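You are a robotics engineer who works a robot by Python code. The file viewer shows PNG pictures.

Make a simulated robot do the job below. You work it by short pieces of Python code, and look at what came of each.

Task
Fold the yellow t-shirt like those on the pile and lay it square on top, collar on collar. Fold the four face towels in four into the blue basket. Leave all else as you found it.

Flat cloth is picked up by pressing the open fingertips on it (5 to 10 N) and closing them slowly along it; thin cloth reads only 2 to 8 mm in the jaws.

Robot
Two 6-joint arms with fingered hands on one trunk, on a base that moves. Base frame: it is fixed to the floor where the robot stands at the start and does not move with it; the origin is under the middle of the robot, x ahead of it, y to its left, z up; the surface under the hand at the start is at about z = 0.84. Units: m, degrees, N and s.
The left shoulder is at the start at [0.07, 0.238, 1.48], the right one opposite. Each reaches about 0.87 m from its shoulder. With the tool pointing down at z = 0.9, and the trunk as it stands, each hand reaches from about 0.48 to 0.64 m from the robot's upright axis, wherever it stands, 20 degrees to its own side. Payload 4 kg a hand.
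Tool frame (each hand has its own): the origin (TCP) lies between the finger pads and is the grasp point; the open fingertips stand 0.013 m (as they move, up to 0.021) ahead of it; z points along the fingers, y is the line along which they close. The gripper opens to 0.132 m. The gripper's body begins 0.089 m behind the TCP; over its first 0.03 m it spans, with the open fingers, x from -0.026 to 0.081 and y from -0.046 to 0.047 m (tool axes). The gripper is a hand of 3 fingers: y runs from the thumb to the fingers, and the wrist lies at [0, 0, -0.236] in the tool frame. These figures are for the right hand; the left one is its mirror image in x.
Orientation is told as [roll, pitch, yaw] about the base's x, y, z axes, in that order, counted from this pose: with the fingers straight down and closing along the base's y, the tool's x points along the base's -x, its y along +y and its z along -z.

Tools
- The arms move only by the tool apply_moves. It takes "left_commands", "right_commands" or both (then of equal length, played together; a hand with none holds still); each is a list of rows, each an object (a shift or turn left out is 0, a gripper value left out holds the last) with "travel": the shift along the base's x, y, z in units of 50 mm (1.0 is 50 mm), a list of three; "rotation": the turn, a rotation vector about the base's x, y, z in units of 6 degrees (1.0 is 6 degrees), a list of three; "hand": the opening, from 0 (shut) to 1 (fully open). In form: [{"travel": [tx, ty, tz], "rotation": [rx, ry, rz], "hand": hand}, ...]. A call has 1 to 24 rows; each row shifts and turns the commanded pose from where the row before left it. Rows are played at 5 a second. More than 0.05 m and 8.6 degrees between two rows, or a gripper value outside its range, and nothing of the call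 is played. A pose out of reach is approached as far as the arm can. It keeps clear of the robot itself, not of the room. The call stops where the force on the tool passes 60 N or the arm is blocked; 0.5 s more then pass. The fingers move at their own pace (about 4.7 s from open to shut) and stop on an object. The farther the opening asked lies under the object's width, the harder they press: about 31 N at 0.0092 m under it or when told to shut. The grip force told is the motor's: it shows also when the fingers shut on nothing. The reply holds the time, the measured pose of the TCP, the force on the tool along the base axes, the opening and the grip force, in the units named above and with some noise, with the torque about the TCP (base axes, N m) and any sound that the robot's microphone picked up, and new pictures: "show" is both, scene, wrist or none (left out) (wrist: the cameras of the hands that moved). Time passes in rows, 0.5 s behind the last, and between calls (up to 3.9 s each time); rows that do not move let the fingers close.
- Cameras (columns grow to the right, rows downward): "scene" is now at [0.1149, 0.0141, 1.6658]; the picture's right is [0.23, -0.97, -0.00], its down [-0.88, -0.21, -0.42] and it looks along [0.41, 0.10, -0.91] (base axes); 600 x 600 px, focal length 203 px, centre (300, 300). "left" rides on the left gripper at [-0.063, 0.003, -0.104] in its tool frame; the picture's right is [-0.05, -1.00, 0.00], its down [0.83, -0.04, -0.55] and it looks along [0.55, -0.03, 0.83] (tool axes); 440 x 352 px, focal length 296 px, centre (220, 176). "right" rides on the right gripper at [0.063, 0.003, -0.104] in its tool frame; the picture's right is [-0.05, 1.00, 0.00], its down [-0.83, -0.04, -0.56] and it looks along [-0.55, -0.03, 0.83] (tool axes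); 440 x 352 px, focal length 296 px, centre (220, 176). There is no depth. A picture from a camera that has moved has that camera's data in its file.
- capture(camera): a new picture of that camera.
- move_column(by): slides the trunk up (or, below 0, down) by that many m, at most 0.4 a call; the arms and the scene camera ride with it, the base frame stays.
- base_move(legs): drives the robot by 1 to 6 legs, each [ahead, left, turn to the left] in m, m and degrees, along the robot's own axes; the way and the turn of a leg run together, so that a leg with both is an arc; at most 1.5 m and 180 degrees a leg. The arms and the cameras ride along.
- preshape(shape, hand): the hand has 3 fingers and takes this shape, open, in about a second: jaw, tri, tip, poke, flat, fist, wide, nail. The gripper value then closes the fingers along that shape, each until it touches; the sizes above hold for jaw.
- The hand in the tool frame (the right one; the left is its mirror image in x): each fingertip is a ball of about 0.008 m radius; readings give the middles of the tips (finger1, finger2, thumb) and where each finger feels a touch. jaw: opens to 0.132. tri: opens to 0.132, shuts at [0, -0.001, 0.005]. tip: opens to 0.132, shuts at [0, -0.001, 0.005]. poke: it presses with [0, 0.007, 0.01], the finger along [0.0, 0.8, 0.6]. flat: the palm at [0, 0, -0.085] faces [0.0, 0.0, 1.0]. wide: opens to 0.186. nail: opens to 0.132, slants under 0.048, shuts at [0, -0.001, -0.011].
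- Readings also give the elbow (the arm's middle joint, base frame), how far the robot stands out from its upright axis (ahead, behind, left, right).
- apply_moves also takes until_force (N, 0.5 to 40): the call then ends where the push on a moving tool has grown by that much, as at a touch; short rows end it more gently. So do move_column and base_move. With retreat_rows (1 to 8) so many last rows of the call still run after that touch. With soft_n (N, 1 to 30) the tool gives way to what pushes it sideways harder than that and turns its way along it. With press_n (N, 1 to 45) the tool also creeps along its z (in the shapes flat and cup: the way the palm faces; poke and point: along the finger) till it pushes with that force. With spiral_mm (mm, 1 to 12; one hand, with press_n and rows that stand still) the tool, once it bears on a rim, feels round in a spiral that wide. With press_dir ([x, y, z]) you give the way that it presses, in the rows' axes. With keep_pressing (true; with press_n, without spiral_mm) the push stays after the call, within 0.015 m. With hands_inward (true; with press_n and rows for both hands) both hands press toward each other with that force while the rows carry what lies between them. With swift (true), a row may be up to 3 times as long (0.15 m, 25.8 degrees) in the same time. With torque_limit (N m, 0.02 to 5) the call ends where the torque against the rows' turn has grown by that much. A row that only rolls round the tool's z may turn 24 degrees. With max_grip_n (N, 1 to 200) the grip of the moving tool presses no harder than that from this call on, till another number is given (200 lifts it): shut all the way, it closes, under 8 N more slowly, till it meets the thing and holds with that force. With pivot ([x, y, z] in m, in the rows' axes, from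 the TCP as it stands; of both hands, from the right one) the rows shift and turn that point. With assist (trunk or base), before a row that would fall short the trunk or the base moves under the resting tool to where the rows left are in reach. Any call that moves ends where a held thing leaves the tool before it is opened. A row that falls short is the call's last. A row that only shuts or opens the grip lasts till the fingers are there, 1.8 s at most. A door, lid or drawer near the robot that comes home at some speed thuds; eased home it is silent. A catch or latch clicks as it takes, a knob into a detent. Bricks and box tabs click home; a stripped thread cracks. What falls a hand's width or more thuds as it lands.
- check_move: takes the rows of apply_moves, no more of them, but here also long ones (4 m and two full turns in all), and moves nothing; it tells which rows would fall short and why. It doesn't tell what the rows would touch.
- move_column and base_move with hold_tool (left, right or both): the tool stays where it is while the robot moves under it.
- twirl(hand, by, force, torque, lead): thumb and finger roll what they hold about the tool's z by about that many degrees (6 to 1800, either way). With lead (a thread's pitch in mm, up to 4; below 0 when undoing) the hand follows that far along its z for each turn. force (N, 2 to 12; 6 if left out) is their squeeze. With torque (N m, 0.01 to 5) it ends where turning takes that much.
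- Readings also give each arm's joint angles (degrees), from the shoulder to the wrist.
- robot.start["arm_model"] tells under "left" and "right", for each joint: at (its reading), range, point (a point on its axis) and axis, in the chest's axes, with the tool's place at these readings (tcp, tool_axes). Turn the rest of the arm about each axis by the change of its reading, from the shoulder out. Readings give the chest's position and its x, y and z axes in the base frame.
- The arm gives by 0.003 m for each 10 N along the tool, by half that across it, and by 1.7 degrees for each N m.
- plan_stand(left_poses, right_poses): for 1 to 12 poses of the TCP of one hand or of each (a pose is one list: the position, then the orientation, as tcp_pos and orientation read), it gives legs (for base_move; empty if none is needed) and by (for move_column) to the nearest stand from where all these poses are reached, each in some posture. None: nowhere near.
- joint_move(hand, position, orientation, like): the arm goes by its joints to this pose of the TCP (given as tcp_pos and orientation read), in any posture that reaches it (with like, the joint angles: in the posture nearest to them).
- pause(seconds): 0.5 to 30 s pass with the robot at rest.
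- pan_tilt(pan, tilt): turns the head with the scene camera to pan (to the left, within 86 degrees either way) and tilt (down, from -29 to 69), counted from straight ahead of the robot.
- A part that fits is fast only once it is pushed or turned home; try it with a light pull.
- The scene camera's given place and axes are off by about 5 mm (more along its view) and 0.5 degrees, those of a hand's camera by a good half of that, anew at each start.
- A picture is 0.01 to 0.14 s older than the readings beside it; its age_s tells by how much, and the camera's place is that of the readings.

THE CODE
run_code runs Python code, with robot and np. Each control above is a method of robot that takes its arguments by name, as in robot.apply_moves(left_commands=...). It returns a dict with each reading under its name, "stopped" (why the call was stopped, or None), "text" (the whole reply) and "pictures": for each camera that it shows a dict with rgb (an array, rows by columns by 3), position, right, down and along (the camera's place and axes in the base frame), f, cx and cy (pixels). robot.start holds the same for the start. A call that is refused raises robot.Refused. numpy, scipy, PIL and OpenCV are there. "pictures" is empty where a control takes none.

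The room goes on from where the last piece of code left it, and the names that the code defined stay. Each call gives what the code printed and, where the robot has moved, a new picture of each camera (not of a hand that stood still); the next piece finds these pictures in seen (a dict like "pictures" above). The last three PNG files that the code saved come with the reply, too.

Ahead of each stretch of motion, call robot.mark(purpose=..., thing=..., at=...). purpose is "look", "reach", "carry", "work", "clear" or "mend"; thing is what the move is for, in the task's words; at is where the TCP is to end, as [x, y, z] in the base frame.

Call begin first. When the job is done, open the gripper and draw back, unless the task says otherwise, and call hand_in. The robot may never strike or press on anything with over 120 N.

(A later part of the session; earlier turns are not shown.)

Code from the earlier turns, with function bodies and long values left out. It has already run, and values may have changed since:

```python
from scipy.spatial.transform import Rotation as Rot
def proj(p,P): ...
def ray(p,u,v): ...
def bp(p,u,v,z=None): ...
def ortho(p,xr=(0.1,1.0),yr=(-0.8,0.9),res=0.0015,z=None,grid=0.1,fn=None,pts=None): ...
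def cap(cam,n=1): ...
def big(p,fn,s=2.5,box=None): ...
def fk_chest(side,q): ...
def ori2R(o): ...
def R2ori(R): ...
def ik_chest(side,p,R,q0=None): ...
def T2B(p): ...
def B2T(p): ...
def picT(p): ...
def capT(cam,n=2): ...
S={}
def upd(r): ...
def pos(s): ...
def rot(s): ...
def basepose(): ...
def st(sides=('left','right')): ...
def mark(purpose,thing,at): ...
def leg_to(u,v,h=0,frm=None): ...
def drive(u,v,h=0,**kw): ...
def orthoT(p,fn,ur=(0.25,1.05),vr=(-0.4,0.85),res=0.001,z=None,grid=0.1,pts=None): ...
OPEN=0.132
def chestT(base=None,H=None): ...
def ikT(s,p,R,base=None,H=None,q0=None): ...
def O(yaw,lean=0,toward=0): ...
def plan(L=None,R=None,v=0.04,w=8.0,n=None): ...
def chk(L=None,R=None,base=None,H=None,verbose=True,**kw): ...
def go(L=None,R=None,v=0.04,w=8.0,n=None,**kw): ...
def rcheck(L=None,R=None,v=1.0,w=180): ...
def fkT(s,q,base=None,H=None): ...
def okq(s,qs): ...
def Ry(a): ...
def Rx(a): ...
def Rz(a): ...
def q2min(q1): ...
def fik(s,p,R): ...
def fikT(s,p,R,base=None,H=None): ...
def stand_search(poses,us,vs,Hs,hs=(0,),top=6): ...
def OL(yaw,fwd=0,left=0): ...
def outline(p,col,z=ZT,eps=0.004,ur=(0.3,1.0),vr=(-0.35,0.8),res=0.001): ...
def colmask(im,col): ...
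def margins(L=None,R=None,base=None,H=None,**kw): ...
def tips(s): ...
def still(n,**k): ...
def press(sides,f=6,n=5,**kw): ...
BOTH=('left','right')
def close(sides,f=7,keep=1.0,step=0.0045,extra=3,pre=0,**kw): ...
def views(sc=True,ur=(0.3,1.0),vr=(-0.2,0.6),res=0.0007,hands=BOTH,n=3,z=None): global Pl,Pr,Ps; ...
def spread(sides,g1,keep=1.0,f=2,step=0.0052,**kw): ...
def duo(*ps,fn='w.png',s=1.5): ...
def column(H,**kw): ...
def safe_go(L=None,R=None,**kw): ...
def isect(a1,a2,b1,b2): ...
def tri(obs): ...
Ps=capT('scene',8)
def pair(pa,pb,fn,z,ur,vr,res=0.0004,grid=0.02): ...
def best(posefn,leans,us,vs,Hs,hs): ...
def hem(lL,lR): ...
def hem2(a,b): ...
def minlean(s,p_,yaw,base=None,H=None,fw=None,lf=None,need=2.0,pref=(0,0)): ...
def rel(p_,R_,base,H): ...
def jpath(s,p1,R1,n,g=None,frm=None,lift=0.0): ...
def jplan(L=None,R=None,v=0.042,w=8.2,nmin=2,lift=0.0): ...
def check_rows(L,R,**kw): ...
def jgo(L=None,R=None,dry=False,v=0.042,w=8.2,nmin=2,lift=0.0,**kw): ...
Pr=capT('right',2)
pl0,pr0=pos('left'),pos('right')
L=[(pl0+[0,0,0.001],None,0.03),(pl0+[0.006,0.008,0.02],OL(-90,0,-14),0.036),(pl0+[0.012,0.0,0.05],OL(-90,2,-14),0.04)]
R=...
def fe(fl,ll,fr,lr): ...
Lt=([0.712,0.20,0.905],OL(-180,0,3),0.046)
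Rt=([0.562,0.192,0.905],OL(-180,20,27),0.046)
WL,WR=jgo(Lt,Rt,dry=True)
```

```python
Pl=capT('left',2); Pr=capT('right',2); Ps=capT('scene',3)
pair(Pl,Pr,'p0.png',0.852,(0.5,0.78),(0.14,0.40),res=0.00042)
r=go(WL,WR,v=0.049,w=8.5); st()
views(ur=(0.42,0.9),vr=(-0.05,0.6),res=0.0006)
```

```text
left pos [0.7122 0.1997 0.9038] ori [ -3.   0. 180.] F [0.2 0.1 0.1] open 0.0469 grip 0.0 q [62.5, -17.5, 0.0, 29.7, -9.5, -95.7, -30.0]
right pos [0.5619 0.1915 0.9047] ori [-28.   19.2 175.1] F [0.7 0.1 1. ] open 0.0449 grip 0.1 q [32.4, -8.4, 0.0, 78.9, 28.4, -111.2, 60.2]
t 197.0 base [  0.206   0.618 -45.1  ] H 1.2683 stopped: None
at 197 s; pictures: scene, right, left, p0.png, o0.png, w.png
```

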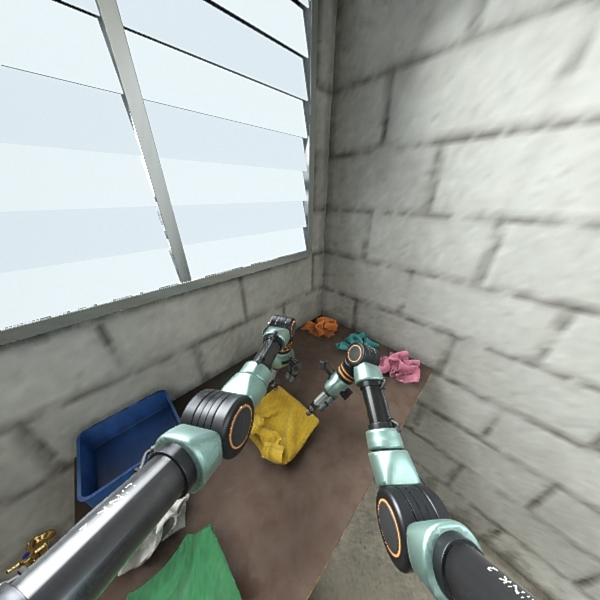

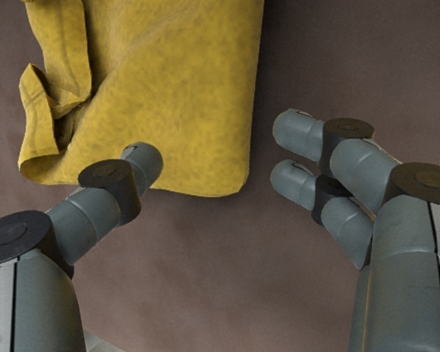

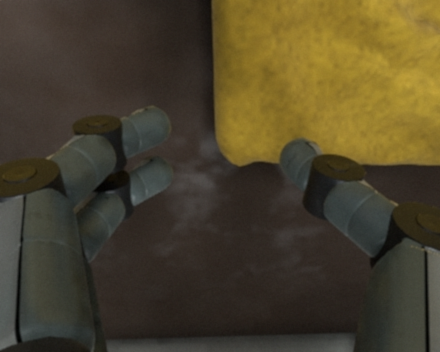

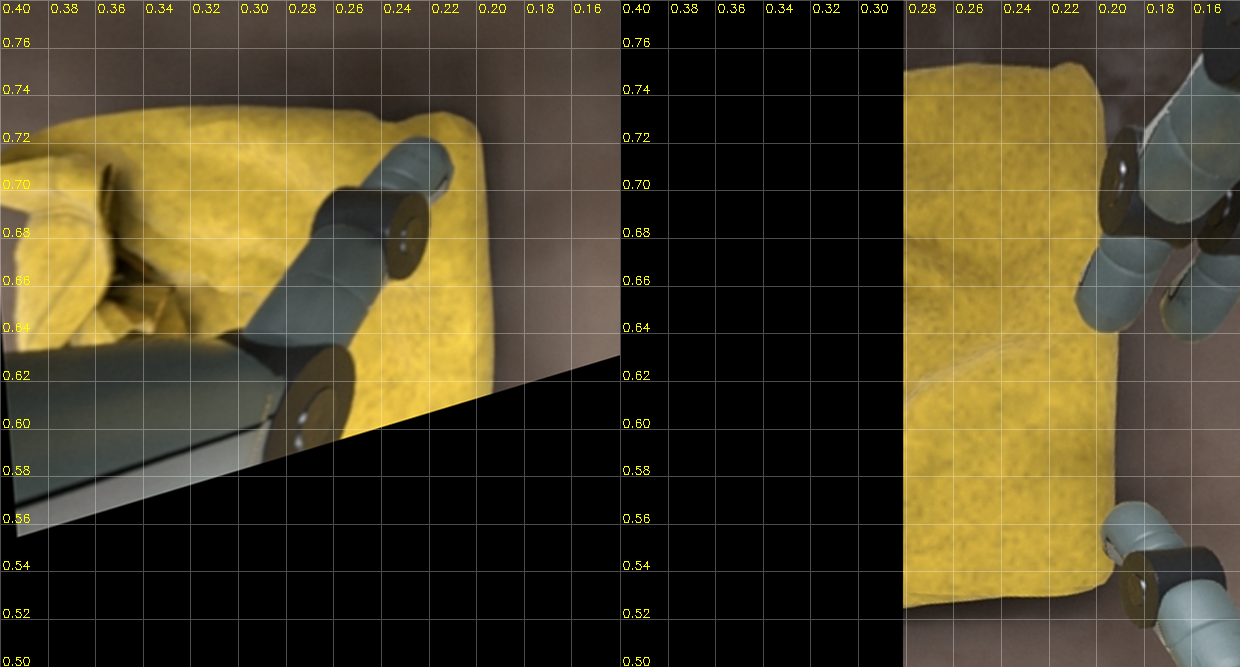

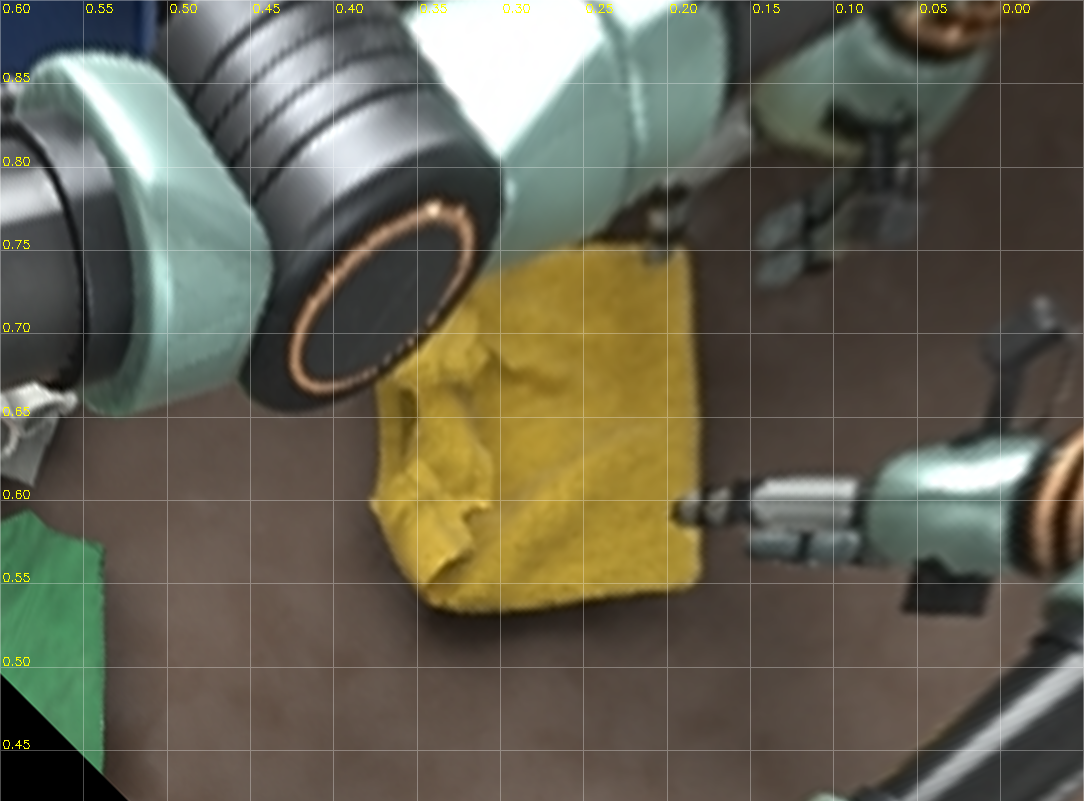

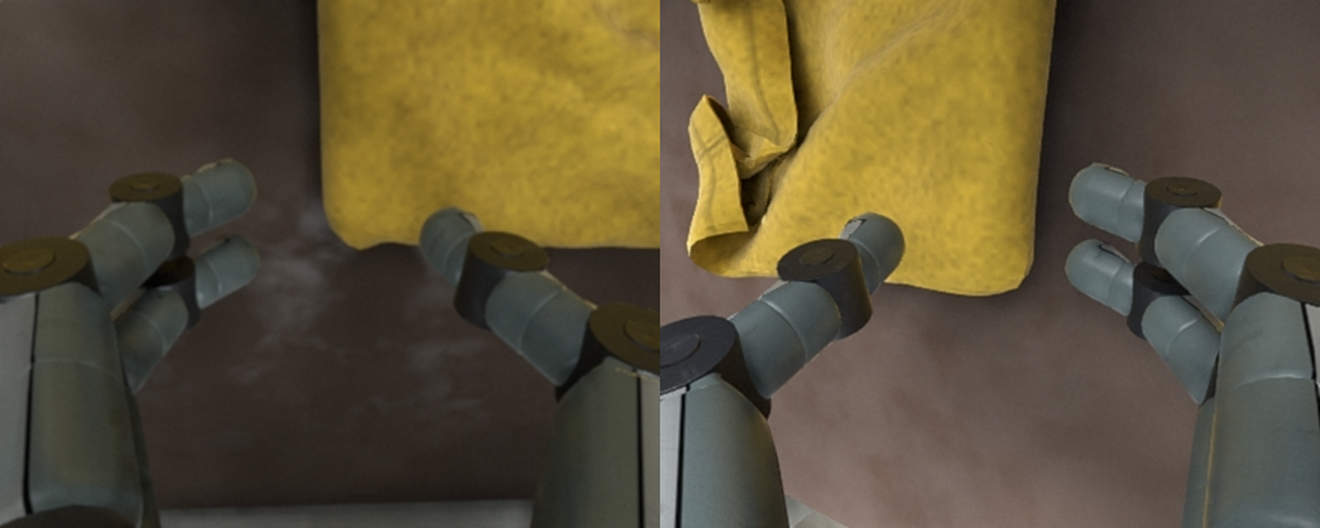

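```python
L=[([0.712,0.219,0.872],OL(-180,0,5),0.047)]; R=[([0.558,0.211,0.886],OL(-180,20,24),0.053)]
print(margins(L,R))
mark('reach','yellow t-shirt',[0.712,0.219,0.86])
r=safe_go(L,R,v=0.015,n=3)
r=press(BOTH,f=6,n=7); st(); print(tips('left').round(4),tips('right').round(4))
pa,pb=capT('left',1),capT('right',1); duo(pa,pb)
```

```text
{'left': (3.2, 0, 1), 'right': (0.3, 0, 1)}
left pos [0.7114 0.2206 0.8584] ori [-5.200e+00 -1.000e-01  1.799e+02] F [ 0.7 -0.6  3.3] open 0.0462 grip 0.0 q [58.7, -16.7, 0.0, 28.5, -11.2, -92.7, -30.6]
right pos [0.5625 0.2172 0.8736] ori [-25.1  19.3 175.8] F [0.2 0.5 1.1] open 0.0522 grip 0.1 q [26.7, -12.5, 0.0, 82.1, 21.1, -107.9, 57.4]
t 200.1 base [  0.206   0.618 -45.1  ] H 1.2684 stopped: None
[[0.6993 0.1904 0.8509]
 [0.7236 0.1896 0.8503]
 [0.7115 0.2534 0.8577]] [[0.577  0.1871 0.8593]
 [0.5548 0.1892 0.8514]
 [0.5623 0.2517 0.8845]]
at 200 s; pictures: scene, right, left, w.png
```

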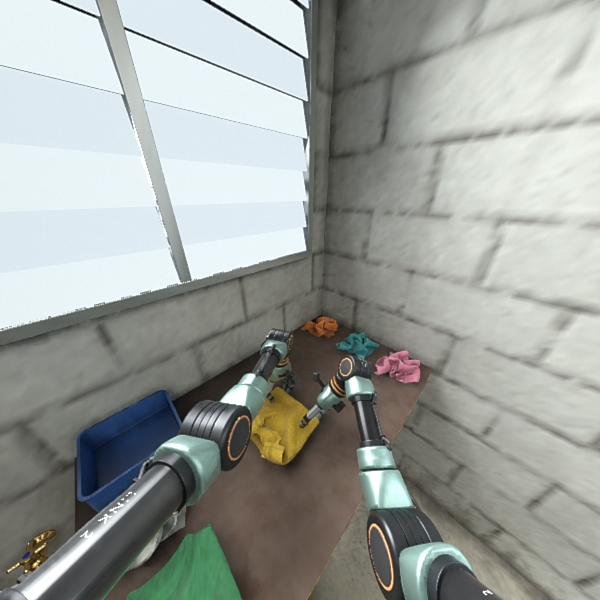

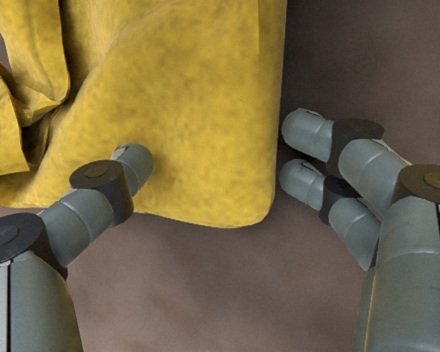

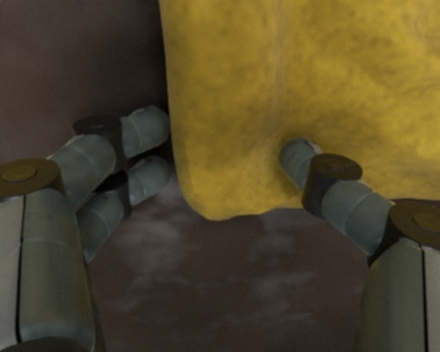

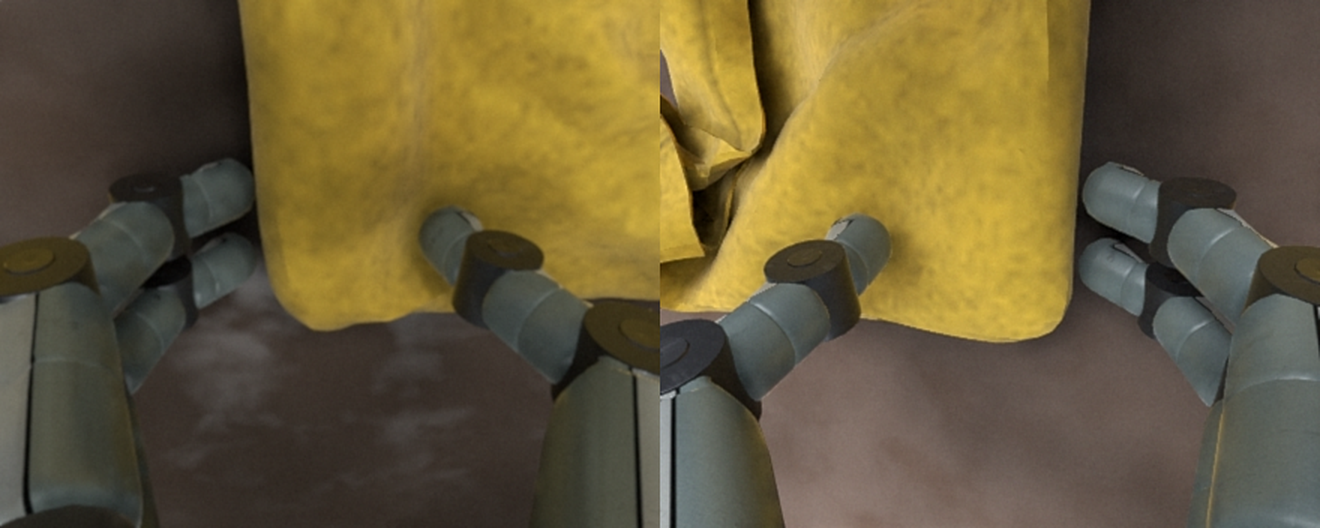

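```python
st()
def close_dz(dz,dv=None,step=0.005,extra=2,**kw):
    sides=list(dz); n=int(np.ceil(max(S[s+'_opening'] for s in sides)/step)); C={}
    for s in sides:
        g=S[s+'_opening']; d=np.array([0,0,dz[s]])+(np.zeros(3) if not dv else np.array(dv[s]))
        C[s+'_commands']=[{'travel':(T2B(d/n)/0.05).tolist(),'hand':float(max(0,g*(1-(i+1)/n))/OPEN)} for i in range(n)]+still(extra,hand=0.0)
    return upd(robot.apply_moves(**C,**kw))
mark('reach','yellow t-shirt',[0.712,0.22,0.855])
r=close_dz({'left':-0.004,'right':-0.013}); st(); print(tips('left').round(4),tips('right').round(4))
pa,pb=capT('left',1),capT('right',1); duo(pa,pb)
```

```text
left pos [0.7114 0.2206 0.8584] ori [-5.200e+00 -1.000e-01  1.799e+02] F [ 0.7 -0.6  3.3] open 0.0462 grip 0.0 q [58.7, -16.7, 0.0, 28.5, -11.2, -92.7, -30.6]
right pos [0.5625 0.2172 0.8736] ori [-25.1  19.3 175.8] F [0.2 0.5 1.1] open 0.0522 grip 0.1 q [26.7, -12.5, 0.0, 82.1, 21.1, -107.9, 57.4]
t 200.1 base [  0.206   0.618 -45.1  ] H 1.2684 stopped: None
left pos [0.7114 0.2208 0.8565] ori [ -5.2   0.  180. ] F [-0.6  1.9  8.4] open 0.0166 grip 30.6 q [59.6, -16.5, 0.0, 26.4, -10.9, -91.5, -30.3]
right pos [0.5629 0.2166 0.8622] ori [-25.   19.5 175.8] F [ 0.8 -1.2  4.5] open 0.0133 grip 30.4 q [26.4, -12.2, 0.0, 80.4, 21.2, -105.9, 56.5]
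t 202.7 base [  0.206   0.618 -45.1  ] H 1.2684 stopped: None
[[0.7001 0.2098 0.8518]
 [0.7234 0.209  0.8523]
 [0.7115 0.2303 0.8575]] [[0.5759 0.2061 0.8581]
 [0.5539 0.2082 0.8492]
 [0.5624 0.2239 0.8651]]
at 203 s; pictures: scene, right, left, w.png
```

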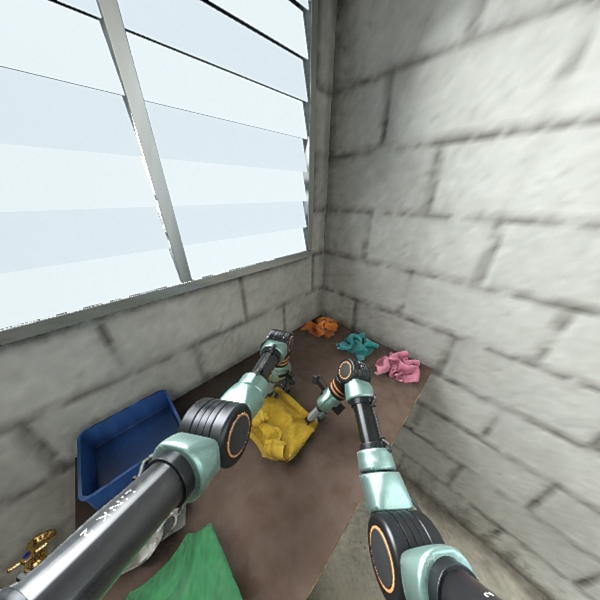

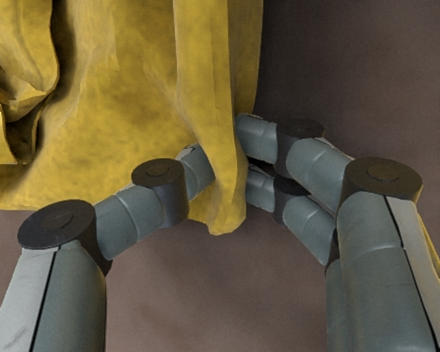

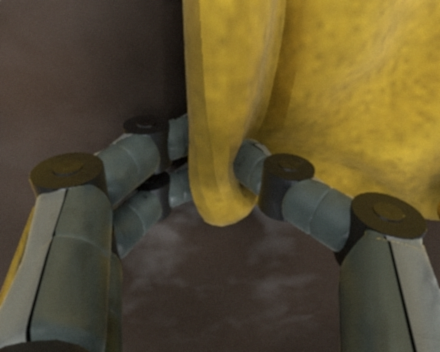

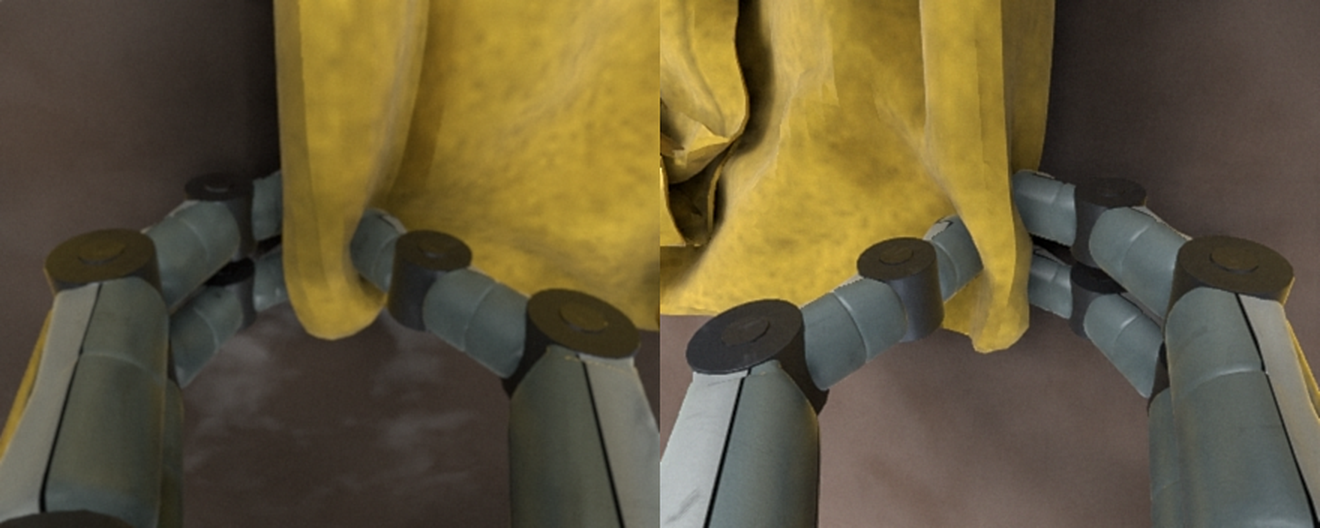

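```python
mark('carry','yellow t-shirt',[0.712,0.22,1.08])
r=column(1.49); st()
Ps=capT('scene',4); Pl=capT('left',2); Pr=capT('right',2)
big(Ps,'s0.png',s=6,box=(210,310,390,470)); duo(Pl,Pr)
```

```text
left pos [0.7119 0.221  1.0733] ori [ -5.2  -0.2 179.9] F [ 0.2 -0.3 -0.3] open 0.015 grip 31.5 q [58.7, -16.5, 0.0, 27.5, -11.0, -91.6, -30.5]
right pos [0.563  0.2161 1.0817] ori [-25.   19.3 175.8] F [1.  0.2 0.8] open 0.0131 grip 31.0 q [26.1, -12.2, 0.0, 80.7, 21.1, -106.0, 56.4]
t 206.1 base [  0.206   0.618 -45.1  ] H 1.49 stopped: None
at 207 s; pictures: scene, right, left, s0.png, w.png
```

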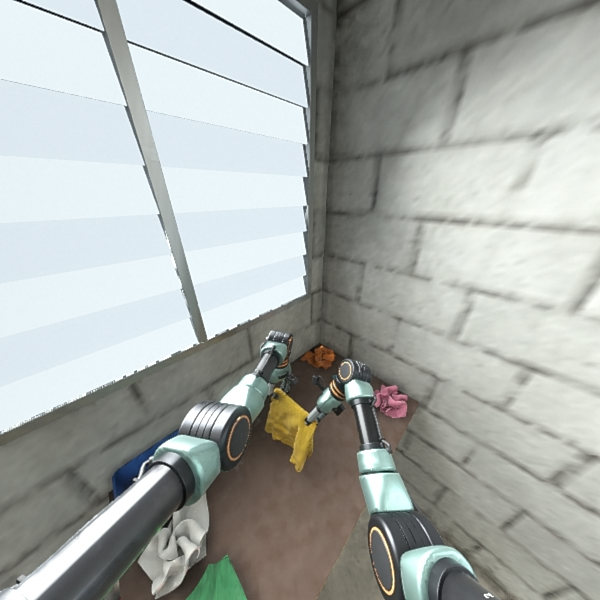

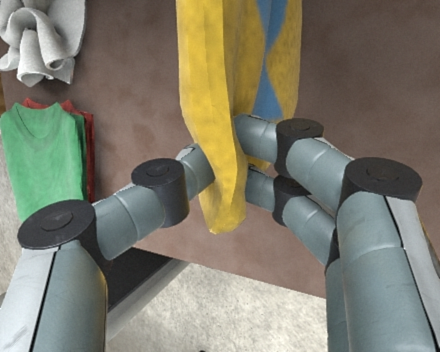

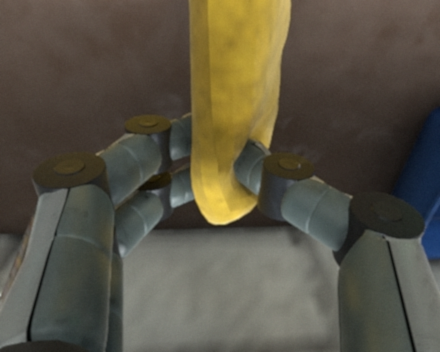

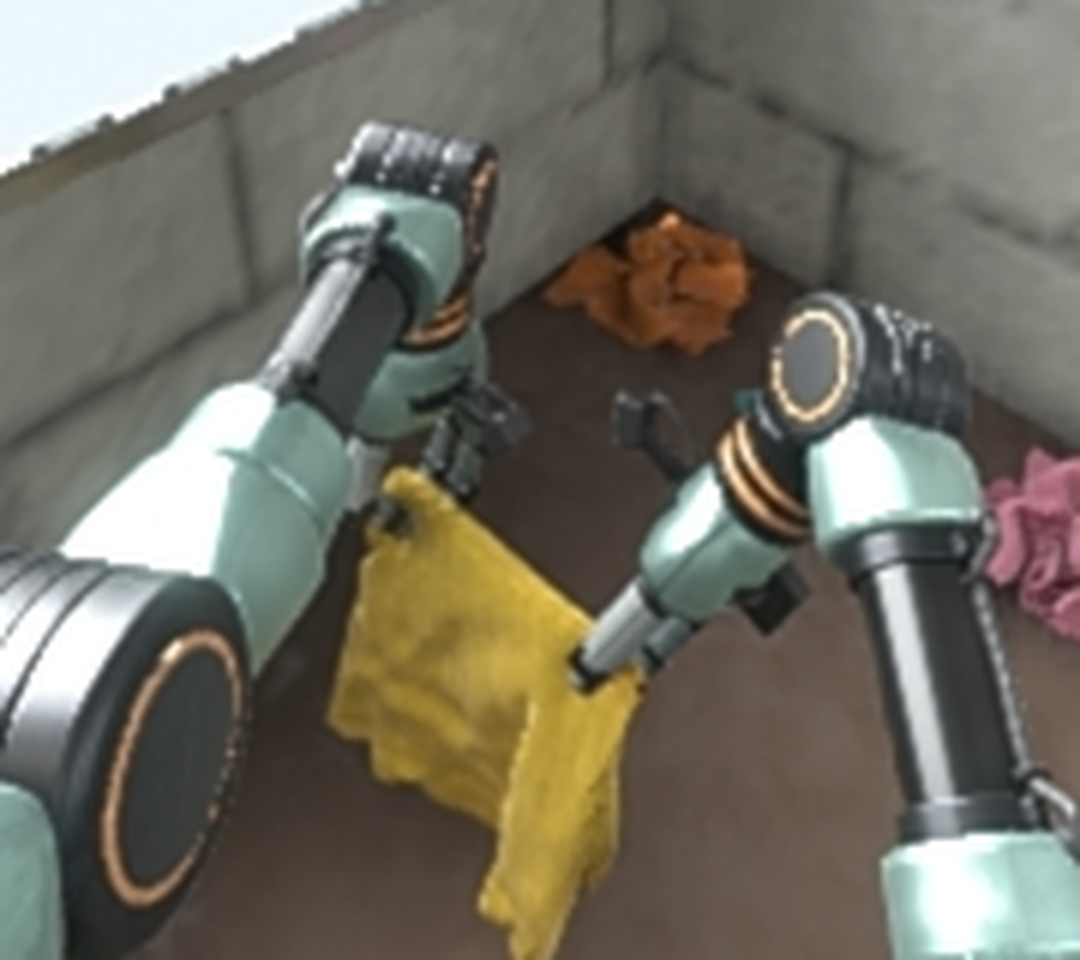

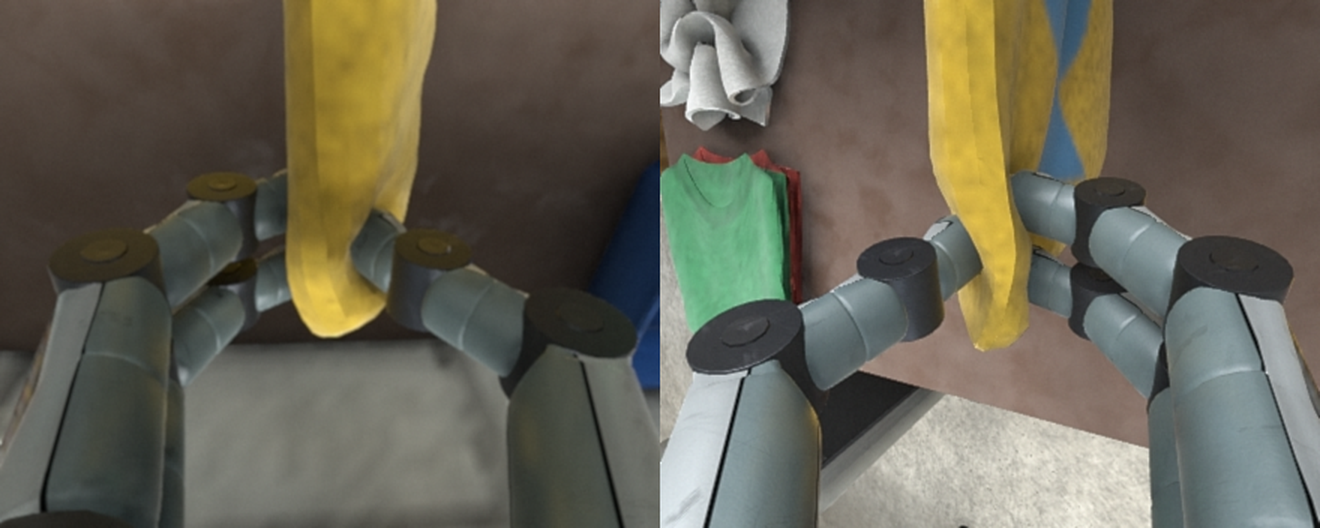

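```python
def RF(x,y,z,Rm,base=None):
    b=basepose() if base is None else base; M=Rz(np.radians(b[2]))
    return np.array([b[0],b[1],0])+M@np.array([x,y,z]), M@Rm
def inRF(s):
    b=basepose(); M=Rz(np.radians(b[2])); return M.T@(pos(s)-[b[0],b[1],0]), M.T@rot(s)
def slerp(A,B,t): return Rot.from_rotvec(Rot.from_matrix(B@A.T).as_rotvec()*t).as_matrix()@A
def formation(c1,ang1,d1,RL1,RR1,n,ease=1.0):
    "two-hand path: centre, direction (deg, from right to left hand) and distance interpolated; table frame"
    pl_,pr_=pos('left'),pos('right'); c0=(pl_+pr_)/2; dv=pl_-pr_; d0=np.hypot(*dv[:2]); a0=np.degrees(np.arctan2(dv[1],dv[0])); dz0=dv[2]
    L=[];R=[]
    for i in range(1,n+1):
        t=i/n; c=c0+(np.array(c1)-c0)*t; a=np.radians(a0+(ang1-a0)*t); h=np.array([np.cos(a),np.sin(a),0])*(d0+(d1-d0)*t)/2+[0,0,dz0*(1-t)/2]
        L.append((c+h,slerp(rot('left'),RL1,t**ease),None)); R.append((c-h,slerp(rot('right'),RR1,t**ease),None))
    return L,R
print(inRF('left')[0],inRF('right')[0])
hb=basepose()[2]
for f,inn in [(25,12),(25,16),(20,12),(30,16)]:
    c1,RL1=RF(0.70,0,1.125,OL(-90,f,-inn)); _,RR1=RF(0.70,0,1.125,OL(-90,f,inn))
    L,R=formation(c1,90+hb,0.150,RL1,RR1,9)
    print(f,inn,margins(L,R,v=0.049,w=8.5),check_rows(L,R,v=0.049,w=8.5).split('\n')[0])
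Pp=Pr
print(outline(Pp,'green',z=0.875).round(3).tolist())
```

```text
[0.63879516 0.07795986 1.0733    ] [ 0.53716793 -0.03094301  1.0817    ]
25 12 {'left': (1.5, 8, 9), 'right': (-0.3, 0, 9)} every row is in reach
25 16 {'left': (3.2, 8, 9), 'right': (-0.2, 0, 9)} every row is in reach
20 12 {'left': (3.4, 8, 9), 'right': (0.0, 0, 9)} every row is in reach
30 16 {'left': (1.2, 8, 9), 'right': (-0.5, 0, 9)} every row is in reach
[[0.574, 0.579], [0.567, 0.597], [0.562, 0.593], [0.528, 0.609], [0.531, 0.597], [0.526, 0.594], [0.512, 0.602], [0.496, 0.628], [0.502, 0.653], [0.493, 0.657], [0.49, 0.648], [0.488, 0.658], [0.481, 0.658], [0.483, 0.673], [0.492, 0.666], [0.52, 0.671], [0.521, 0.655], [0.512, 0.637], [0.521, 0.615], [0.524, 0.62], [0.53, 0.611], [0.543, 0.612], [0.551, 0.62], [0.562, 0.615], [0.571, 0.678], [0.545, 0.722], [0.51, 0.726], [0.499, 0.72], [0.454, 0.72], [0.427, 0.715], [0.404, 0.702], [0.371, 0.7], [0.412, 0.624], [0.428, 0.618], [0.436, 0.622], [0.437, 0.607], [0.454, 0.593], [0.448, 0.59], [0.484, 0.573], [0.532, 0.572], [0.548, 0.577], [0.55, 0.584], [0.564, 0.58], [0.564, 0.573]]
at 207 s; pictures: scene
```

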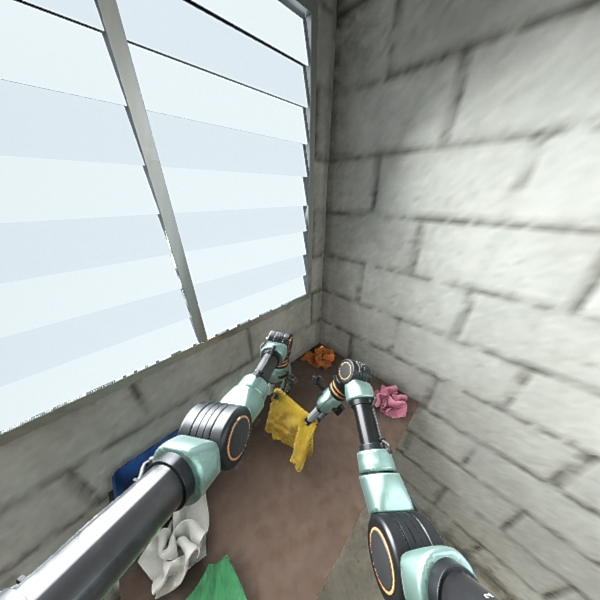

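```python
c1,RL1=RF(0.70,0,1.125,OL(-90,20,-12)); _,RR1=RF(0.70,0,1.125,OL(-90,20,14))
L,R=formation(c1,90+hb,0.150,RL1,RR1,10)
t=check_rows(L,R,v=0.049,w=8.5); print(t.split('\n')[0]); assert t.startswith('every')
mark('carry','yellow t-shirt',[0.545,0.70,1.125])
r=go(L,R,v=0.049,w=8.5); st()
r=drive(-0.16,0.624,0); st()
Ps=capT('scene',4); Pl=capT('left',2); Pr=capT('right',2)
big(Ps,'s0.png',s=6,box=(210,330,390,510)); duo(Pl,Pr)
```

```text
every row is in reach
left pos [0.7523 0.1752 1.126 ] ori [  20.3  -11.5 -136.9] F [-0.5 -0.8 -0.8] open 0.0145 grip 31.3 q [43.7, -13.6, 0.0, 62.0, -1.1, -84.7, 7.6]
right pos [0.6465 0.0704 1.1251] ori [  20.1   14.  -132.8] F [-0.2  1.7  0.8] open 0.0115 grip 31.0 q [43.3, -12.4, 0.0, 62.4, 2.4, -84.7, 7.4]
t 210.5 base [  0.206   0.618 -45.1  ] H 1.49 stopped: None
left pos [0.5329 0.7022 1.1263] ori [ 20.3 -11.5 -91.6] F [-0.1 -0.9 -0.2] open 0.0138 grip 31.0 q [43.8, -13.6, 0.0, 61.8, -1.1, -84.6, 7.6]
right pos [0.5325 0.5537 1.1252] ori [ 20.1  14.  -87.4] F [-1.3  1.3  0.1] open 0.0108 grip 31.2 q [43.3, -12.5, 0.0, 62.4, 2.3, -84.6, 7.4]
t 213.9 base [-0.168  0.623  0.3  ] H 1.49 stopped: None
at 216 s; pictures: scene, right, left, s0.png, w.png
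```

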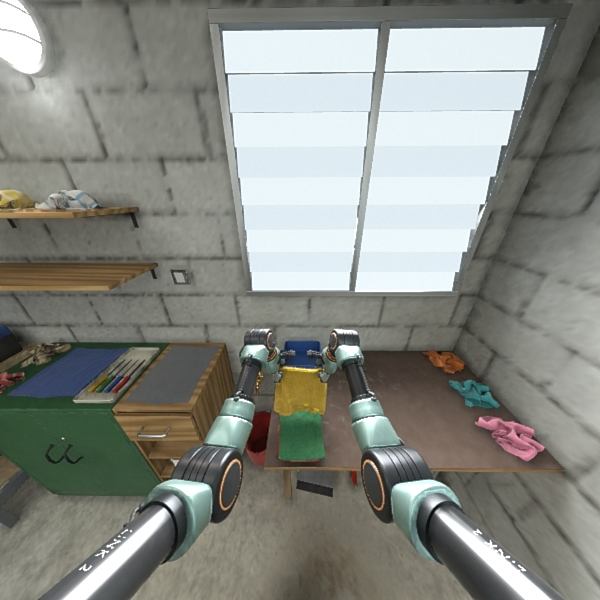

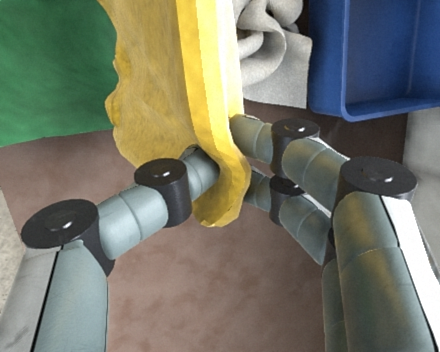

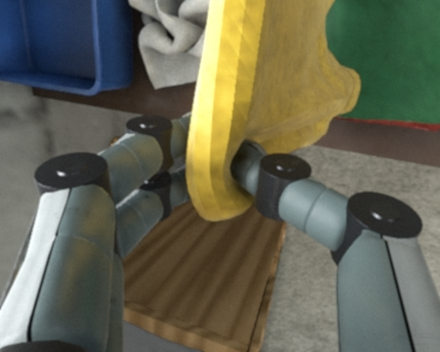

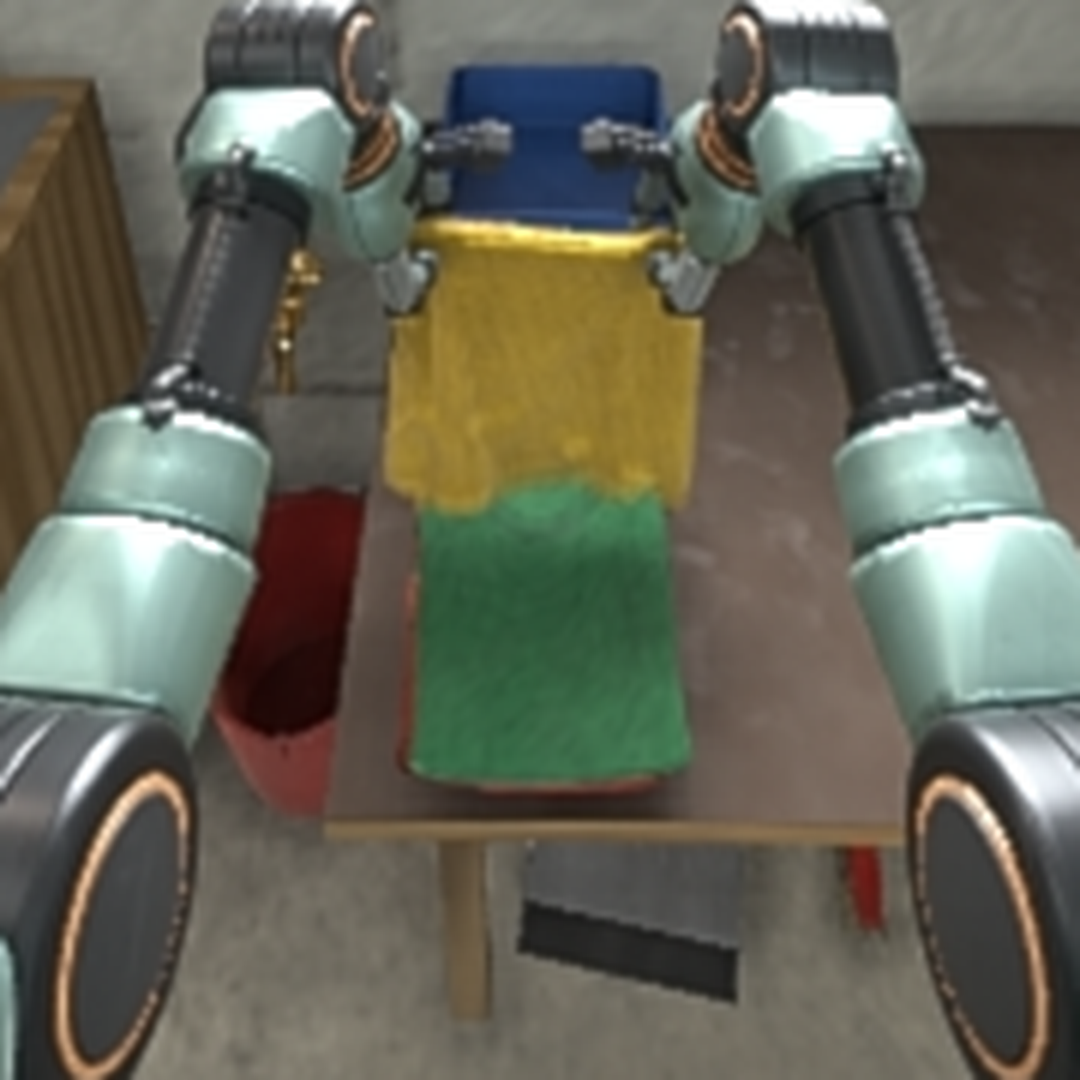

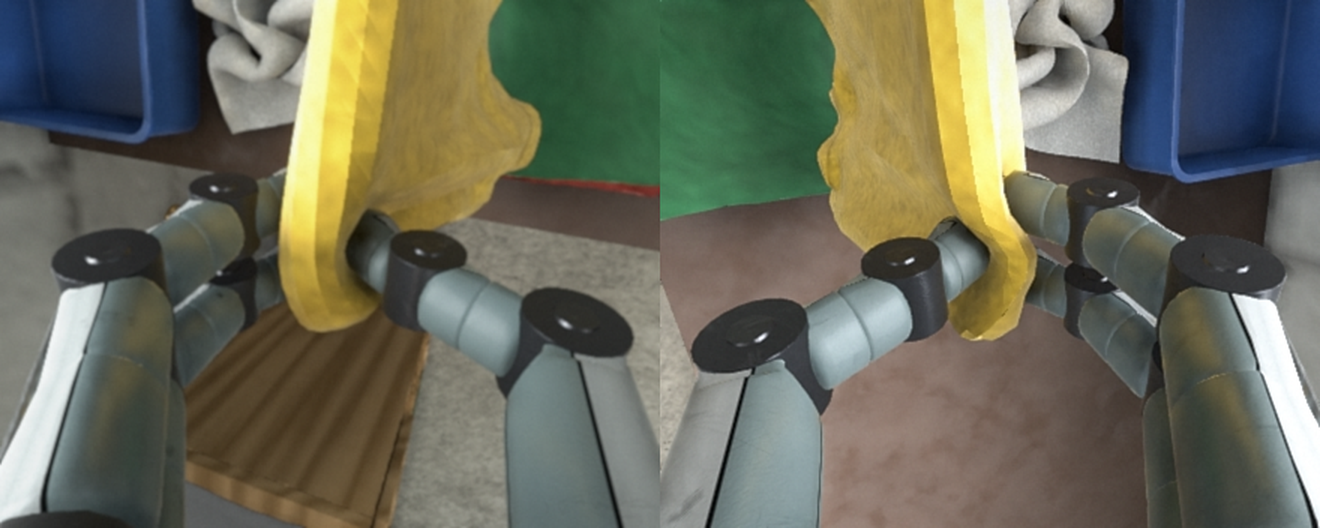

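```python
print(tri([(Pl,(358,88)),(Ps,(288,414))]))
print(tri([(Pr,(107,108)),(Ps,(314,413))]))
print(tri([(Pl,(327,25)),(Pr,(112,38))]))
for uv in [(274,410),(325,413),(275,385),(327,385)]:
    d=ray(Ps,*uv); t=(0.54-Ps['position'][0])/d[0]; print(uv,(Ps['position']+t*d).round(3))
print(outline(Ps,'green',z=0.875).round(3).tolist())
def lay(c,f,inn,d=0.148): return (np.array(c)+[0,d/2,0],OL(-90,f,-inn),None),(np.array(c)-[0,d/2,0],OL(-90,f,inn),None)
vc=0.626
W=[lay([0.568,vc,1.095],20,13),lay([0.56,vc,1.07],20,13),lay([0.52,vc,1.042],24,15),lay([0.47,vc,0.995],32,19),lay([0.42,vc,0.945],42,24),lay([0.385,vc,0.915],48,27),lay([0.372,vc,0.903],50,28)]
L=[w[0] for w in W]; R=[w[1] for w in W]
print([round(fikT('left',*x[:2])[1],1) for x in L],[round(fikT('right',*x[:2])[1],1) for x in R])
print(rcheck(L,R)['text'])
```

```text
(array([0.4744, 0.6756, 0.9596]), [0.1, 0.0])
(array([0.4874, 0.5692, 0.9474]), [4.1, 0.9])
(array([0.507 , 0.626 , 0.9138]), [3.7, 3.6])
(274, 410) [0.54  0.743 0.884]
(325, 413) [0.54  0.519 0.866]
(275, 385) [0.54  0.729 1.045]
(327, 385) [0.54  0.521 1.047]
[[0.53, 0.549], [0.526, 0.577], [0.537, 0.596], [0.54, 0.62], [0.517, 0.671], [0.514, 0.693], [0.519, 0.707], [0.364, 0.699], [0.359, 0.625], [0.37, 0.54], [0.502, 0.543]]
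[np.float64(7.6), np.float64(7.1), np.float64(2.4), np.float64(-2.7), np.float64(-1.3), np.float64(-0.0), np.float64(0.5)] [np.float64(7.7), np.float64(7.2), np.float64(2.5), np.float64(-2.5), np.float64(-1.2), np.float64(-0.0), np.float64(0.4)]
left hand would fall short: row 4, 5, 6, 7 (row 4: the arm would meet the robot's body; short by 0.037 m and 5.0 degrees; another posture of the arm reaches the last pose; with assist the robot looks for a place from which the rows are in reach)
right hand would fall short: row 4, 5, 6, 7 (row 4: the arm would meet the robot's body; short by 0.036 m and 5.0 degrees; another posture of the arm reaches the last pose; with assist the robot looks for a place from which the rows are in reach)
left fingertips at the last pose, as now bent (base frame): [[0.542, 0.572, 0.914], [0.552, 0.592, 0.905], [0.532, 0.583, 0.897]]
right fingertips at the last pose, as now bent (base frame): [[0.509, 0.449, 0.913], [0.509, 0.427, 0.904], [0.496, 0.443, 0.898]]
at 216 s; pictures: scene
```

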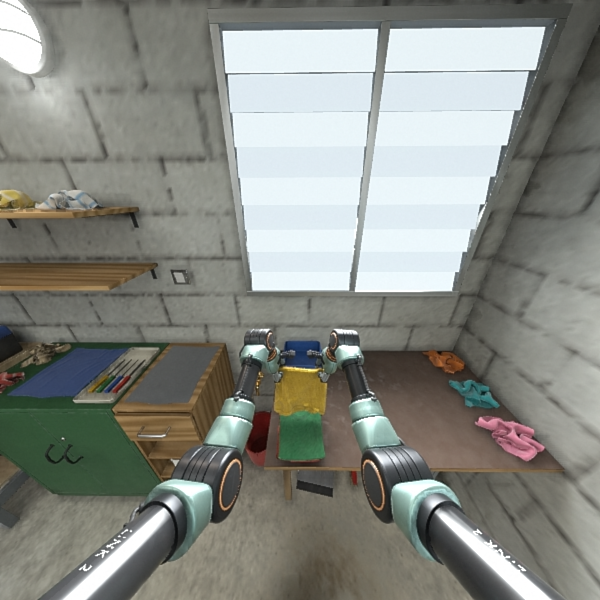

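```python
def needin(c,f,d=0.148,lo=12,need=1.5):
    for inn in range(lo,45):
        w=lay(c,f,inn,d)
        if min(fikT('left',*w[0][:2])[1],fikT('right',*w[1][:2])[1])>=need: return inn
PATH=[([0.59,vc,1.125],27),([0.628,vc,1.105],36),([0.615,vc,1.08],35),([0.58,vc,1.062],30),([0.545,vc,1.04],28),([0.50,vc,1.005],28)]
PATH2=[([0.46,vc,0.968],31),([0.42,vc,0.932],37),([0.39,vc,0.912],42),([0.374,vc,0.902],45)]
print([needin(c,f) for c,f in PATH+PATH2])
W=[lay(c,f,needin(c,f)) for c,f in PATH]; L=[w[0] for w in W]; R=[w[1] for w in W]
mark('carry','yellow t-shirt',[0.374,vc+0.074,0.902])
r=safe_go(L,R,v=0.022,w=5); st()
Ps=capT('scene',3); Pl=capT('left',1); Pr=capT('right',1)
big(Ps,'s0.png',s=6,box=(210,330,390,510)); duo(Pl,Pr)
```

```text
[12, 12, 12, 12, 12, 20, 27, 29, 30, 30]
left pos [0.5003 0.6996 1.0046] ori [ 29.2 -19.3 -94.9] F [ 0.5 -0.6  0. ] open 0.0133 grip 31.1 q [27.3, -10.4, 0.0, 63.6, 10.2, -62.1, -0.3]
right pos [0.5006 0.5525 1.0046] ori [ 29.3  19.1 -84.9] F [-2.3  1.7  0.8] open 0.0101 grip 30.7 q [26.7, -10.2, 0.0, 64.5, 9.9, -62.1, 0.2]
t 219.8 base [-0.168  0.623  0.3  ] H 1.49 stopped: None
at 223 s; pictures: scene, right, left, s0.png, w.png
```

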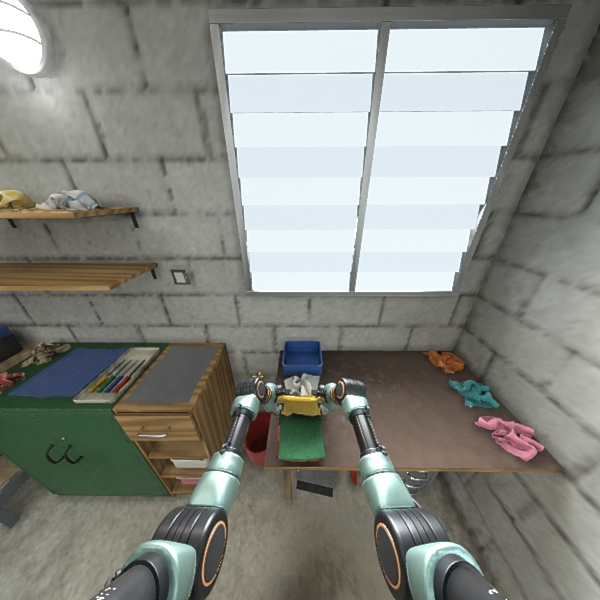

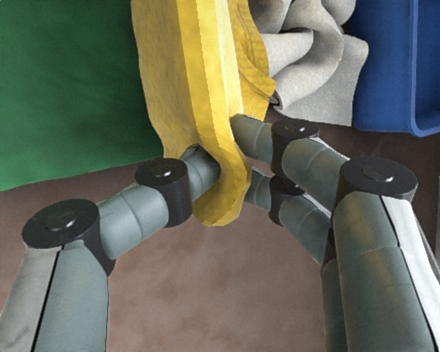

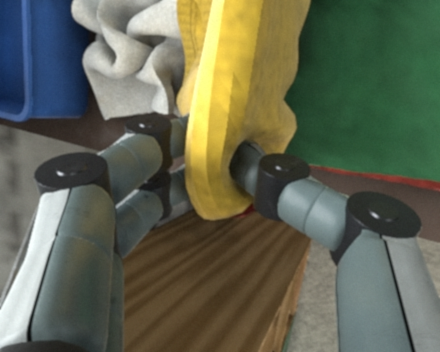

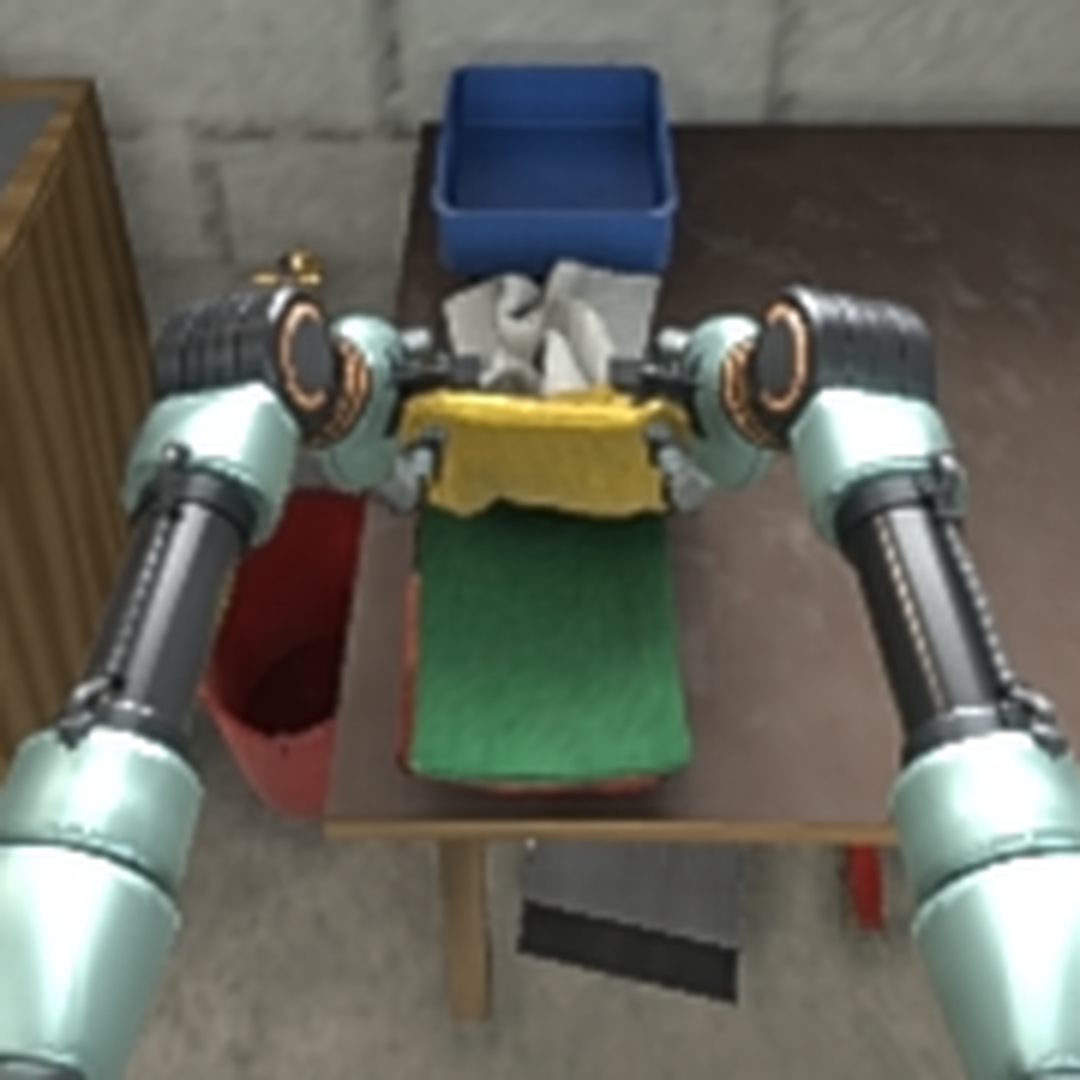

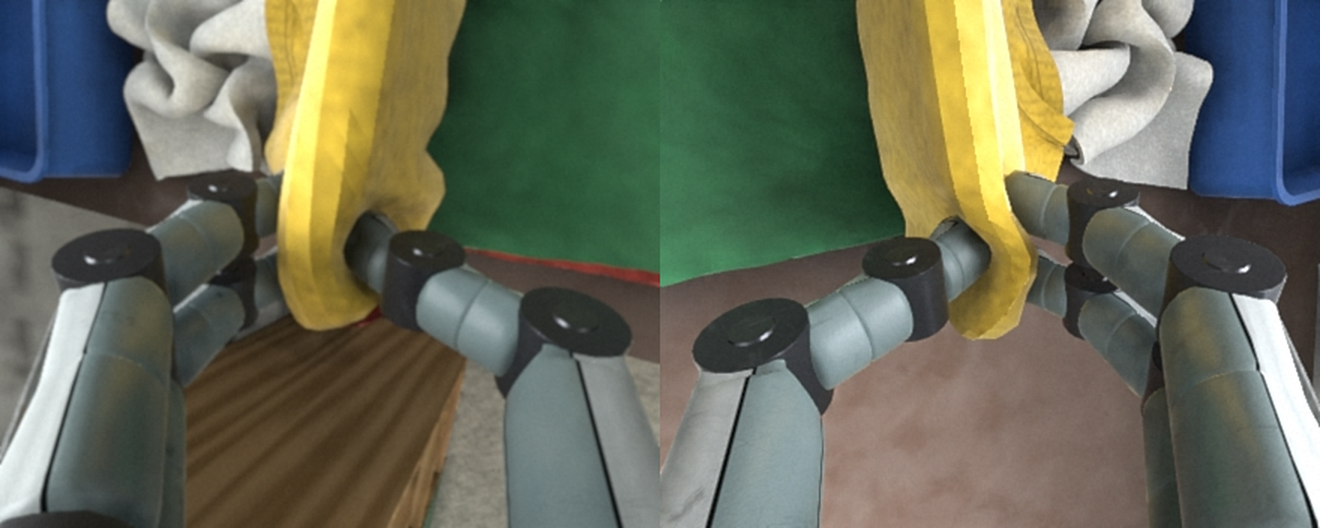

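```python
PATH2=[([0.455,vc,0.968],31),([0.415,vc,0.934],37),([0.385,vc,0.912],42)]
W=[lay(c,f,needin(c,f)) for c,f in PATH2]; L=[w[0] for w in W]; R=[w[1] for w in W]
r=safe_go(L,R,v=0.02,w=5); st()
Ps=capT('scene',4); Pl=capT('left',2); Pr=capT('right',2)
big(Ps,'s0.png',s=6,box=(210,330,390,510)); duo(Pl,Pr)
pair(Pl,Pr,'p0.png',0.895,(0.33,0.66),(0.48,0.77),res=0.00048)
```

```text
left pos [0.3842 0.7005 0.9125] ori [  45.6  -26.8 -101.6] F [ 0.9 -1.6  0.3] open 0.0133 grip 30.3 q [0.9, -7.4, 0.0, 73.6, 37.5, -37.6, -25.9]
right pos [0.3833 0.5515 0.9129] ori [ 45.7  27.1 -78.5] F [-2.3  3.2  1.9] open 0.0099 grip 30.9 q [0.2, -7.3, 0.0, 74.3, 37.6, -37.0, -25.2]
t 227.2 base [-0.168  0.623  0.3  ] H 1.4901 stopped: None
at 228 s; pictures: scene, right, left, s0.png, w.png, p0.png
```

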